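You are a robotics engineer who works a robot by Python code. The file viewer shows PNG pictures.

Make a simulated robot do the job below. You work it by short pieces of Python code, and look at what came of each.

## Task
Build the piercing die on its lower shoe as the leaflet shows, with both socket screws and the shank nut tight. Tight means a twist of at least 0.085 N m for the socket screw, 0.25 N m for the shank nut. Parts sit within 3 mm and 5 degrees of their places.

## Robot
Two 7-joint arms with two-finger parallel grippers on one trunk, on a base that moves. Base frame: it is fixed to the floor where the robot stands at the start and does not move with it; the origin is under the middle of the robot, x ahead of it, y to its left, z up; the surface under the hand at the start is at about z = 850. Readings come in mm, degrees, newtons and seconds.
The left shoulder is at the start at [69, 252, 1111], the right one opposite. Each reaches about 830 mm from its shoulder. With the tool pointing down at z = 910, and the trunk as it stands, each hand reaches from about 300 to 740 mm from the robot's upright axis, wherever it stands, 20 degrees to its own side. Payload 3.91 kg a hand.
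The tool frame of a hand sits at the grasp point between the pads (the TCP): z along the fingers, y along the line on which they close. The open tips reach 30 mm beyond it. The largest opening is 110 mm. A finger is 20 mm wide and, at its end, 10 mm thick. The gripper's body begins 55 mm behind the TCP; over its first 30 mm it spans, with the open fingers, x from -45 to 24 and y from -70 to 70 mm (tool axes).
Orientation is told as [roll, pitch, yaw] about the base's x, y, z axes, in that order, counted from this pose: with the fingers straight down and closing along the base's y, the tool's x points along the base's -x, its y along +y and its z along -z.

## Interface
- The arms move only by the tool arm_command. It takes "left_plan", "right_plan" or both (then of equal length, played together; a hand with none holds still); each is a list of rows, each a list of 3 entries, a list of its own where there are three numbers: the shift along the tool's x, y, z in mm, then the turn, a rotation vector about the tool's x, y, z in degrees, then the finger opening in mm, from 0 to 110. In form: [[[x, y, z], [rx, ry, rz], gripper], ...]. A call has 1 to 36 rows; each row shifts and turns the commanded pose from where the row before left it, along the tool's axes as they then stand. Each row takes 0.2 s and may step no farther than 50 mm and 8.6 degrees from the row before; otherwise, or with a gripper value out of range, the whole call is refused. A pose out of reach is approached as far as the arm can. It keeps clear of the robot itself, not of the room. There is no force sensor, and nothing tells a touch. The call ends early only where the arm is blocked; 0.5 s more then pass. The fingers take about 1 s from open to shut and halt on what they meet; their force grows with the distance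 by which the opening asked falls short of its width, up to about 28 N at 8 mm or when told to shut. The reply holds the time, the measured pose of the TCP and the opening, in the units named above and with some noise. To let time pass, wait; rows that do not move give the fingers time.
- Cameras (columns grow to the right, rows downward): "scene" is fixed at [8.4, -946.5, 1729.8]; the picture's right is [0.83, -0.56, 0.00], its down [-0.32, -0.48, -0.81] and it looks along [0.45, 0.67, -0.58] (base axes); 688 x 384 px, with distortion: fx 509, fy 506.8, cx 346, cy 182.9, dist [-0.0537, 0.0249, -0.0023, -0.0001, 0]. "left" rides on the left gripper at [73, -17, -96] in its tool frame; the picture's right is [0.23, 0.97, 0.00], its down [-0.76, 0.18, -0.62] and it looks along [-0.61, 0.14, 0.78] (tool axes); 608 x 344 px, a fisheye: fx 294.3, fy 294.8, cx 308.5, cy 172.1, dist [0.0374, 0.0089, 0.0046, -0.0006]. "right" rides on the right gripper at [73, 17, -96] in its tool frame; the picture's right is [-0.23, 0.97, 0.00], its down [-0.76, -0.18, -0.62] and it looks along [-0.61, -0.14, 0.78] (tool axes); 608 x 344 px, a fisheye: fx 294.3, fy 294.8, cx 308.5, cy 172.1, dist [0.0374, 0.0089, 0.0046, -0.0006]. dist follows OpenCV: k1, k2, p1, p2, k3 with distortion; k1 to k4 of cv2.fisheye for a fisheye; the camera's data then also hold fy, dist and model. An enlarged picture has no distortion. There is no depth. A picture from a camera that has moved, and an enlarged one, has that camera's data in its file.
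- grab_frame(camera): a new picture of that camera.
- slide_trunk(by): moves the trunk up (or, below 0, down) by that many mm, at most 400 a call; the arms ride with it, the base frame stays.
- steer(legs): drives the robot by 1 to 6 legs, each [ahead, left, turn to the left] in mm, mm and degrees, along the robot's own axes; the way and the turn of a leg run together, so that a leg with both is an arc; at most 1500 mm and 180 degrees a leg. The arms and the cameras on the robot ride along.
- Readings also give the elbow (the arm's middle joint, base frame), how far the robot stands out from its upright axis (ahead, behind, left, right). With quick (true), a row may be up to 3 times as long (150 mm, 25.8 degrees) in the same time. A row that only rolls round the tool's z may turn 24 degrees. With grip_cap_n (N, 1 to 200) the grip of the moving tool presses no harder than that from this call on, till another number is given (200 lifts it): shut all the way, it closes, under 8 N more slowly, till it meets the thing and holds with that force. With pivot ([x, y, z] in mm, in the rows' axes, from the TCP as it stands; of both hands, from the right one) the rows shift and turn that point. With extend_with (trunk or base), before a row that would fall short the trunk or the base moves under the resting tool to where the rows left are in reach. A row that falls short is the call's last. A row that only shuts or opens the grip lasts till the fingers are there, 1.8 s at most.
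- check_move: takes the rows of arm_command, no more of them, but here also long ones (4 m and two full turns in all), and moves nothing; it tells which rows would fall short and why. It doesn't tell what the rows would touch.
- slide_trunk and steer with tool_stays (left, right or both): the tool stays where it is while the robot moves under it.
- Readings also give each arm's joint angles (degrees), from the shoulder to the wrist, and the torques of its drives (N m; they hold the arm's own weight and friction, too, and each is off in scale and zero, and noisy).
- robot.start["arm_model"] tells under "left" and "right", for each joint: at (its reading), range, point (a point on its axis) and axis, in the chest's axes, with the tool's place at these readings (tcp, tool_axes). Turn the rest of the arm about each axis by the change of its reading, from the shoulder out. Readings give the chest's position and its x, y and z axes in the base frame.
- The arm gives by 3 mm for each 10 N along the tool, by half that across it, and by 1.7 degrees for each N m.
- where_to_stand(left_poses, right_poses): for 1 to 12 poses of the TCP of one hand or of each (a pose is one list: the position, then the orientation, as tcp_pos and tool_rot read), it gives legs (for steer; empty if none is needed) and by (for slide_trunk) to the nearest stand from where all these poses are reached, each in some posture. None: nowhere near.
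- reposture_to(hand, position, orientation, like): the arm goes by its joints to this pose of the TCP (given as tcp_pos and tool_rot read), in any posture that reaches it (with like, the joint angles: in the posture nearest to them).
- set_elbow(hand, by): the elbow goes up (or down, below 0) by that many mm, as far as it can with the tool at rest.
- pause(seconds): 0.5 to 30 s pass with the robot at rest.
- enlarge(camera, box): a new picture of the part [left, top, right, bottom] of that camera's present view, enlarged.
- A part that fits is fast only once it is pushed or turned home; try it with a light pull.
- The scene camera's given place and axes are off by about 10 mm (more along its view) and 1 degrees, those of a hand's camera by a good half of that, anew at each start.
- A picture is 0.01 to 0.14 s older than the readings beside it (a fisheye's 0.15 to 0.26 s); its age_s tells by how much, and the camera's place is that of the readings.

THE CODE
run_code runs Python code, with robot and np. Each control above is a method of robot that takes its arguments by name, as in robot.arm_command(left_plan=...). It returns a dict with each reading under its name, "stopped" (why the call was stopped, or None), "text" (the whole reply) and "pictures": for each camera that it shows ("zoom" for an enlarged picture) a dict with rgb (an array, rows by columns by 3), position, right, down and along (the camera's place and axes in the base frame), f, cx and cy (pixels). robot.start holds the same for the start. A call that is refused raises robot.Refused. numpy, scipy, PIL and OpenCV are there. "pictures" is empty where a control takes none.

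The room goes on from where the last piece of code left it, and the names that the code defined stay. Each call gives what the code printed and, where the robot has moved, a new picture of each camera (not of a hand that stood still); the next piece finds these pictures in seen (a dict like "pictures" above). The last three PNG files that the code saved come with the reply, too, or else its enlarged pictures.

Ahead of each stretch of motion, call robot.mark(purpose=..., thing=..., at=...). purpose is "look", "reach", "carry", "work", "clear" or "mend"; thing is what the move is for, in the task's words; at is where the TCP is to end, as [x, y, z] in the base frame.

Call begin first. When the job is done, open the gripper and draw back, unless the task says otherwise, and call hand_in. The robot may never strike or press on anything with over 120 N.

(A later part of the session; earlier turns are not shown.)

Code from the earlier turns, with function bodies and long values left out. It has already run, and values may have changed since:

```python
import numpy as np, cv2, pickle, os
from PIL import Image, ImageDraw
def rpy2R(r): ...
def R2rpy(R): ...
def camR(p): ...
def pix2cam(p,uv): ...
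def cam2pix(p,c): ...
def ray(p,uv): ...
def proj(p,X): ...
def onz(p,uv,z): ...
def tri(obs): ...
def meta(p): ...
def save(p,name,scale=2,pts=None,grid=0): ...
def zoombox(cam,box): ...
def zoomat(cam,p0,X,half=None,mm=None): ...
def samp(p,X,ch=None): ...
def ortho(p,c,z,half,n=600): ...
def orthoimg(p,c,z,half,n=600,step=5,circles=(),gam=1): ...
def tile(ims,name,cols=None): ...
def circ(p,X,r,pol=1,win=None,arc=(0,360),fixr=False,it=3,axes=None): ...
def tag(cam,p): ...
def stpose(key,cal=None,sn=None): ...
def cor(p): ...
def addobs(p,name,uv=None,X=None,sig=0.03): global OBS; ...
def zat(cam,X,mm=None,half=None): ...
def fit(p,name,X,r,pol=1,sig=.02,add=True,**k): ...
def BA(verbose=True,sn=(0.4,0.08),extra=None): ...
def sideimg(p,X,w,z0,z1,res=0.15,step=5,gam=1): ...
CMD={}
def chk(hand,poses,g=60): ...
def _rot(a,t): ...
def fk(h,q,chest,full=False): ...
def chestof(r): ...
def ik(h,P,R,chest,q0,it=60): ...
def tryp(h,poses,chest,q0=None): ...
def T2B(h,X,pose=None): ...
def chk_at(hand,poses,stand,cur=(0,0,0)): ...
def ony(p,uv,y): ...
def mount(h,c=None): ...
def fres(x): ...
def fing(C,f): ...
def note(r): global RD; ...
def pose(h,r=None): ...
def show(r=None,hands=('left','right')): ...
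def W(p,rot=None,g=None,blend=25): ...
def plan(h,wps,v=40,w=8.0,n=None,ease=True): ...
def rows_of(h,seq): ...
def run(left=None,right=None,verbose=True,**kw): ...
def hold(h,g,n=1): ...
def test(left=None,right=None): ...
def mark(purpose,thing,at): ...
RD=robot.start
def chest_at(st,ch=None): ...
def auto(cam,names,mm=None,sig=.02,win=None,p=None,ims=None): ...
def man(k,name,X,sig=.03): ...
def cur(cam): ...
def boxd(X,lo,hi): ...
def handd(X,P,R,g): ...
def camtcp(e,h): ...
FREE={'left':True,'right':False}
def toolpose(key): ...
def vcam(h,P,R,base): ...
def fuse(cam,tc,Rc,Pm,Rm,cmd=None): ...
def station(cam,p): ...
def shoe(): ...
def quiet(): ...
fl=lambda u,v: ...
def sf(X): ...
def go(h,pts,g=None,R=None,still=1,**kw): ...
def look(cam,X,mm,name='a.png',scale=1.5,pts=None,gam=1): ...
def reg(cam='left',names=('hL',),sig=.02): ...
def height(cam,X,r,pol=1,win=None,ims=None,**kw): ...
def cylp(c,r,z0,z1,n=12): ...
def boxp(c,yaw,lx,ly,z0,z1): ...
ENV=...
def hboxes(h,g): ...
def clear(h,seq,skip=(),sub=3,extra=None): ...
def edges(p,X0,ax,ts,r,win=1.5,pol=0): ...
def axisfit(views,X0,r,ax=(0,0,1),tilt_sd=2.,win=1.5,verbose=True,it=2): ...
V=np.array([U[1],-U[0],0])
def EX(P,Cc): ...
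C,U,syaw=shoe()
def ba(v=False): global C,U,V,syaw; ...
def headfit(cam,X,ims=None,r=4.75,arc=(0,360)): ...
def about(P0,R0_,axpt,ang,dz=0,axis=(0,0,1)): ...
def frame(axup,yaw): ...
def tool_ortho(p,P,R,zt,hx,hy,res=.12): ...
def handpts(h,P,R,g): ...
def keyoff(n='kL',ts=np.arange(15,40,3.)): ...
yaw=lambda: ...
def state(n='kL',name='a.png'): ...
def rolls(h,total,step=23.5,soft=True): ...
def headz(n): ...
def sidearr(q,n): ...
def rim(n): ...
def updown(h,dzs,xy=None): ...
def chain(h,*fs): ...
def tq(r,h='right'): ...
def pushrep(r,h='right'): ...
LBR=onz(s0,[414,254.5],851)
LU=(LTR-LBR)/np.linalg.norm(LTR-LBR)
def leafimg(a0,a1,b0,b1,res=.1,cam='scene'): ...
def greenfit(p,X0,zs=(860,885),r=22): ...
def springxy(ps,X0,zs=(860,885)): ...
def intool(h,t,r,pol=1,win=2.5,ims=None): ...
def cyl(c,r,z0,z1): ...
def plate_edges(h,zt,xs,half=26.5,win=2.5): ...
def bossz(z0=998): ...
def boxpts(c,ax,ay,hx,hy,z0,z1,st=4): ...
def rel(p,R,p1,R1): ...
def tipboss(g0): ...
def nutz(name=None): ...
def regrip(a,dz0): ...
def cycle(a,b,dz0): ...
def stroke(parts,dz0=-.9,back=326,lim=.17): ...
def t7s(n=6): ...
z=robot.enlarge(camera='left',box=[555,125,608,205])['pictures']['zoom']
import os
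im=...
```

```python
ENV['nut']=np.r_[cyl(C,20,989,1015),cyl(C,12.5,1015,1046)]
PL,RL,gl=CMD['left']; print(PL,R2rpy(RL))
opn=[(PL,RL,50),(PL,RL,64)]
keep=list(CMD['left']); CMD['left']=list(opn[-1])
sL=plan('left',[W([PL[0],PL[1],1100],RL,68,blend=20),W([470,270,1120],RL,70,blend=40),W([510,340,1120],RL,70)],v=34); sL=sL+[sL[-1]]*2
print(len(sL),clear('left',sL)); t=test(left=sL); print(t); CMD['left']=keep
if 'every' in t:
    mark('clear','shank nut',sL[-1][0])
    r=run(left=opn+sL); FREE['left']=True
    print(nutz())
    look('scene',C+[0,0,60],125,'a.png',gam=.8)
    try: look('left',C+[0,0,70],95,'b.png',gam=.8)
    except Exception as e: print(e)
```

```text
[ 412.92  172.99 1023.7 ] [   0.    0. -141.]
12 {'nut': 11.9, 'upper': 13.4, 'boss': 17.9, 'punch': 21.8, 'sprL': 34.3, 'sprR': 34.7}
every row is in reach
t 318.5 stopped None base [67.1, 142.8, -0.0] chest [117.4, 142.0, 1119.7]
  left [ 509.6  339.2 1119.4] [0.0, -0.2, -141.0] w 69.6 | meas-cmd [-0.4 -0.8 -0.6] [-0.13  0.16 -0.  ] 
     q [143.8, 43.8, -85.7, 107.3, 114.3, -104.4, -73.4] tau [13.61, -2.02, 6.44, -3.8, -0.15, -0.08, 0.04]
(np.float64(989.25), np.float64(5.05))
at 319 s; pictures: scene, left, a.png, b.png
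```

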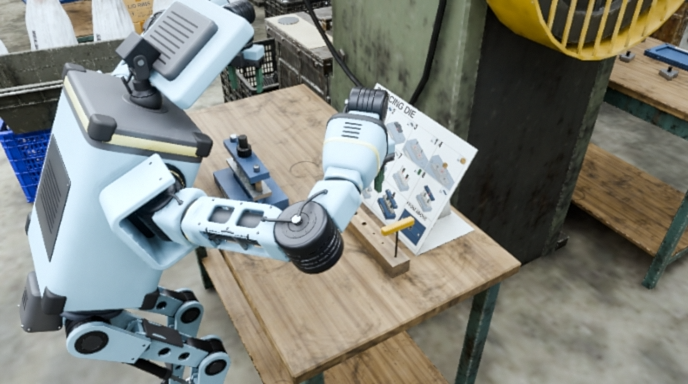

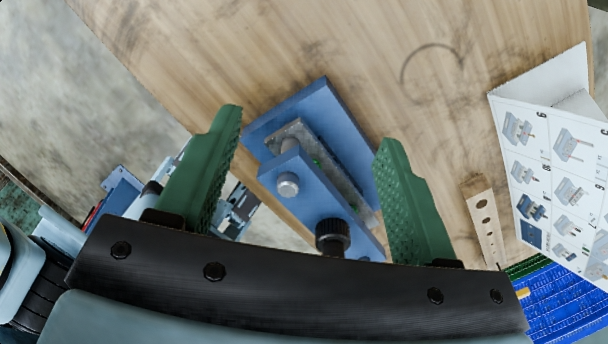

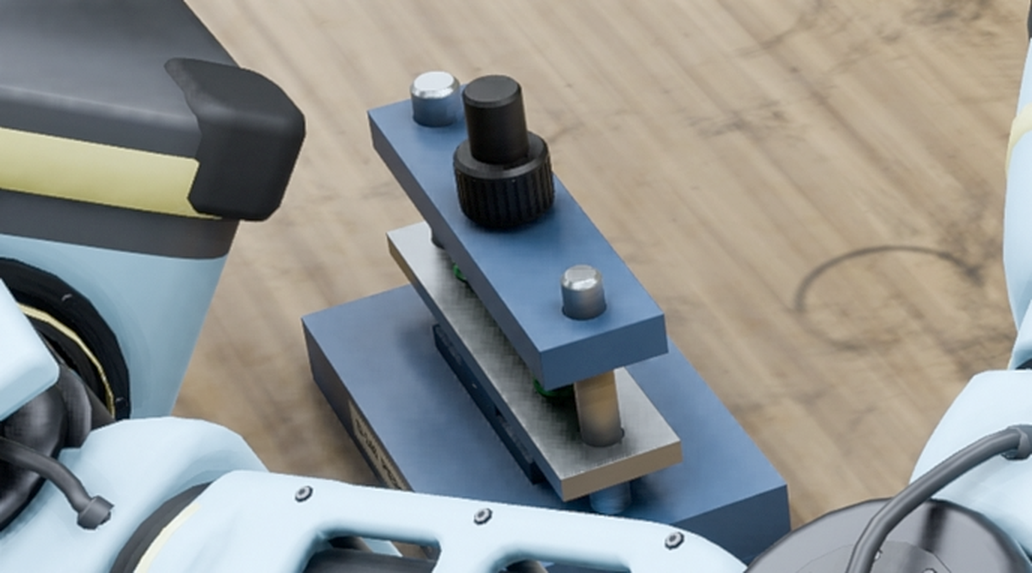

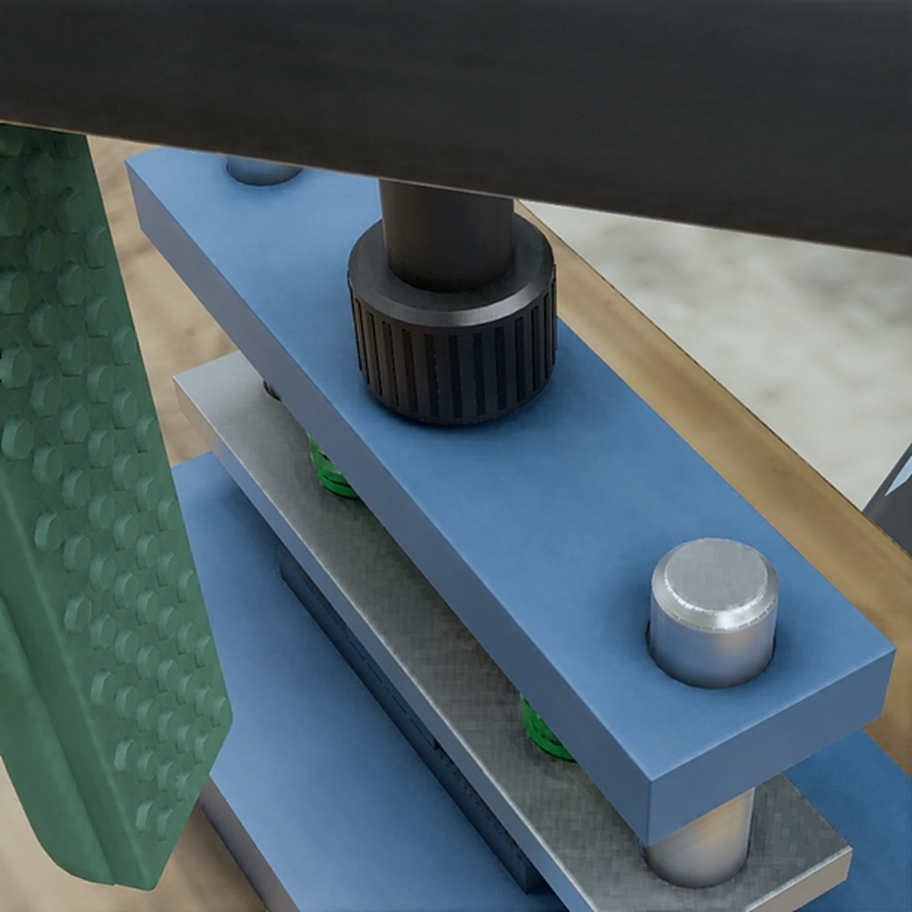

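```python
c0=C*[1,1,0]
pts=[c0+U*a+V*b+[0,0,z] for z in (909,921,965,985) for a in (-106,106) for b in (-27,27)]+[c0+U*a+V*b+[0,0,885] for a in (-115,115) for b in (-70,70)]
look('scene',C+[0,0,60],125,'a.png',pts=np.array(pts),gam=.8)
look('scene',[600,-230,930],150,'b.png')
print(RD['left_grip_width'],RD['right_grip_width'])
```

```text
69.6 50.0
at 319 s; pictures: a.png, b.png
```

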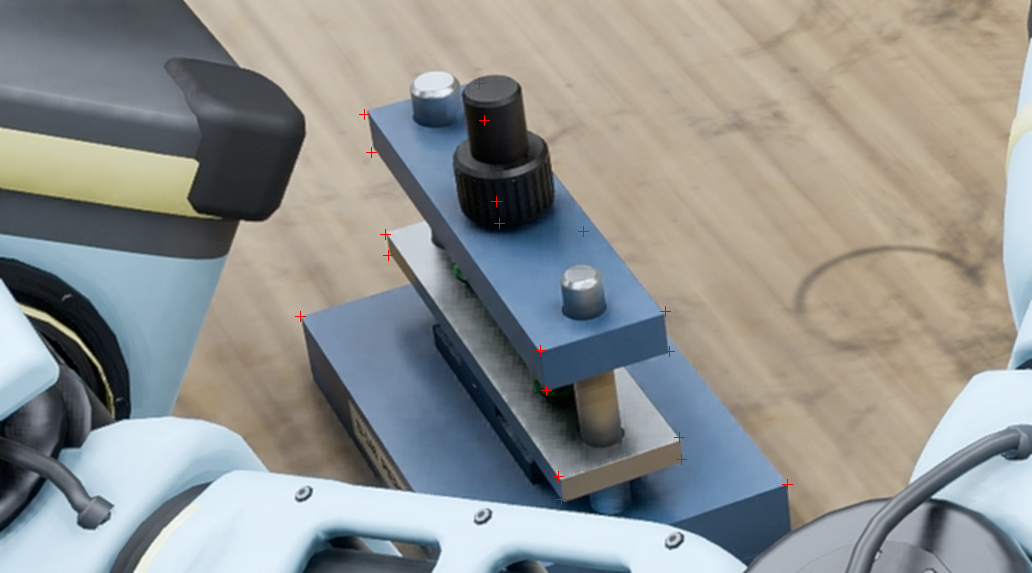

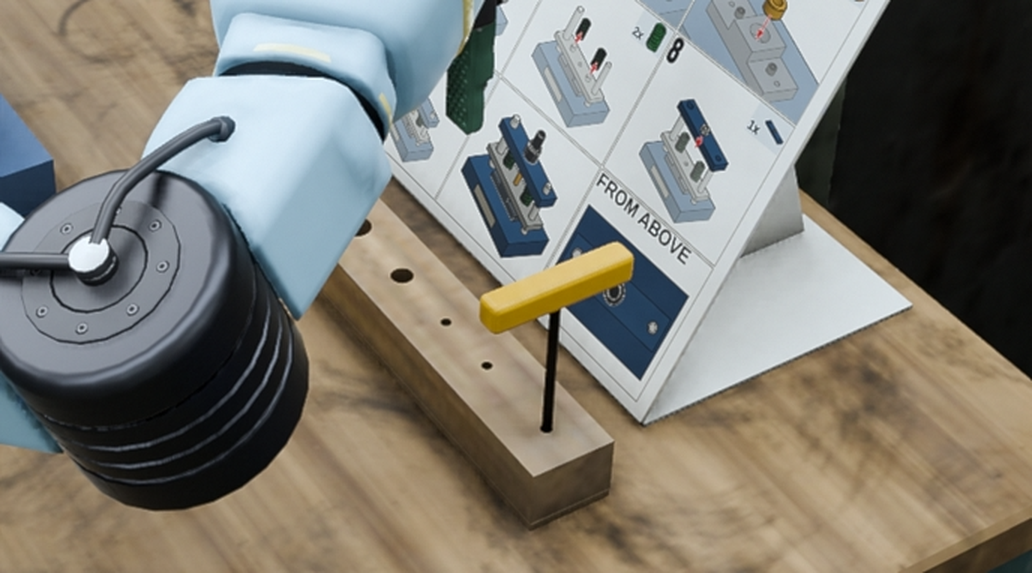

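Request:
hand_in()

```text
Handed in.
```

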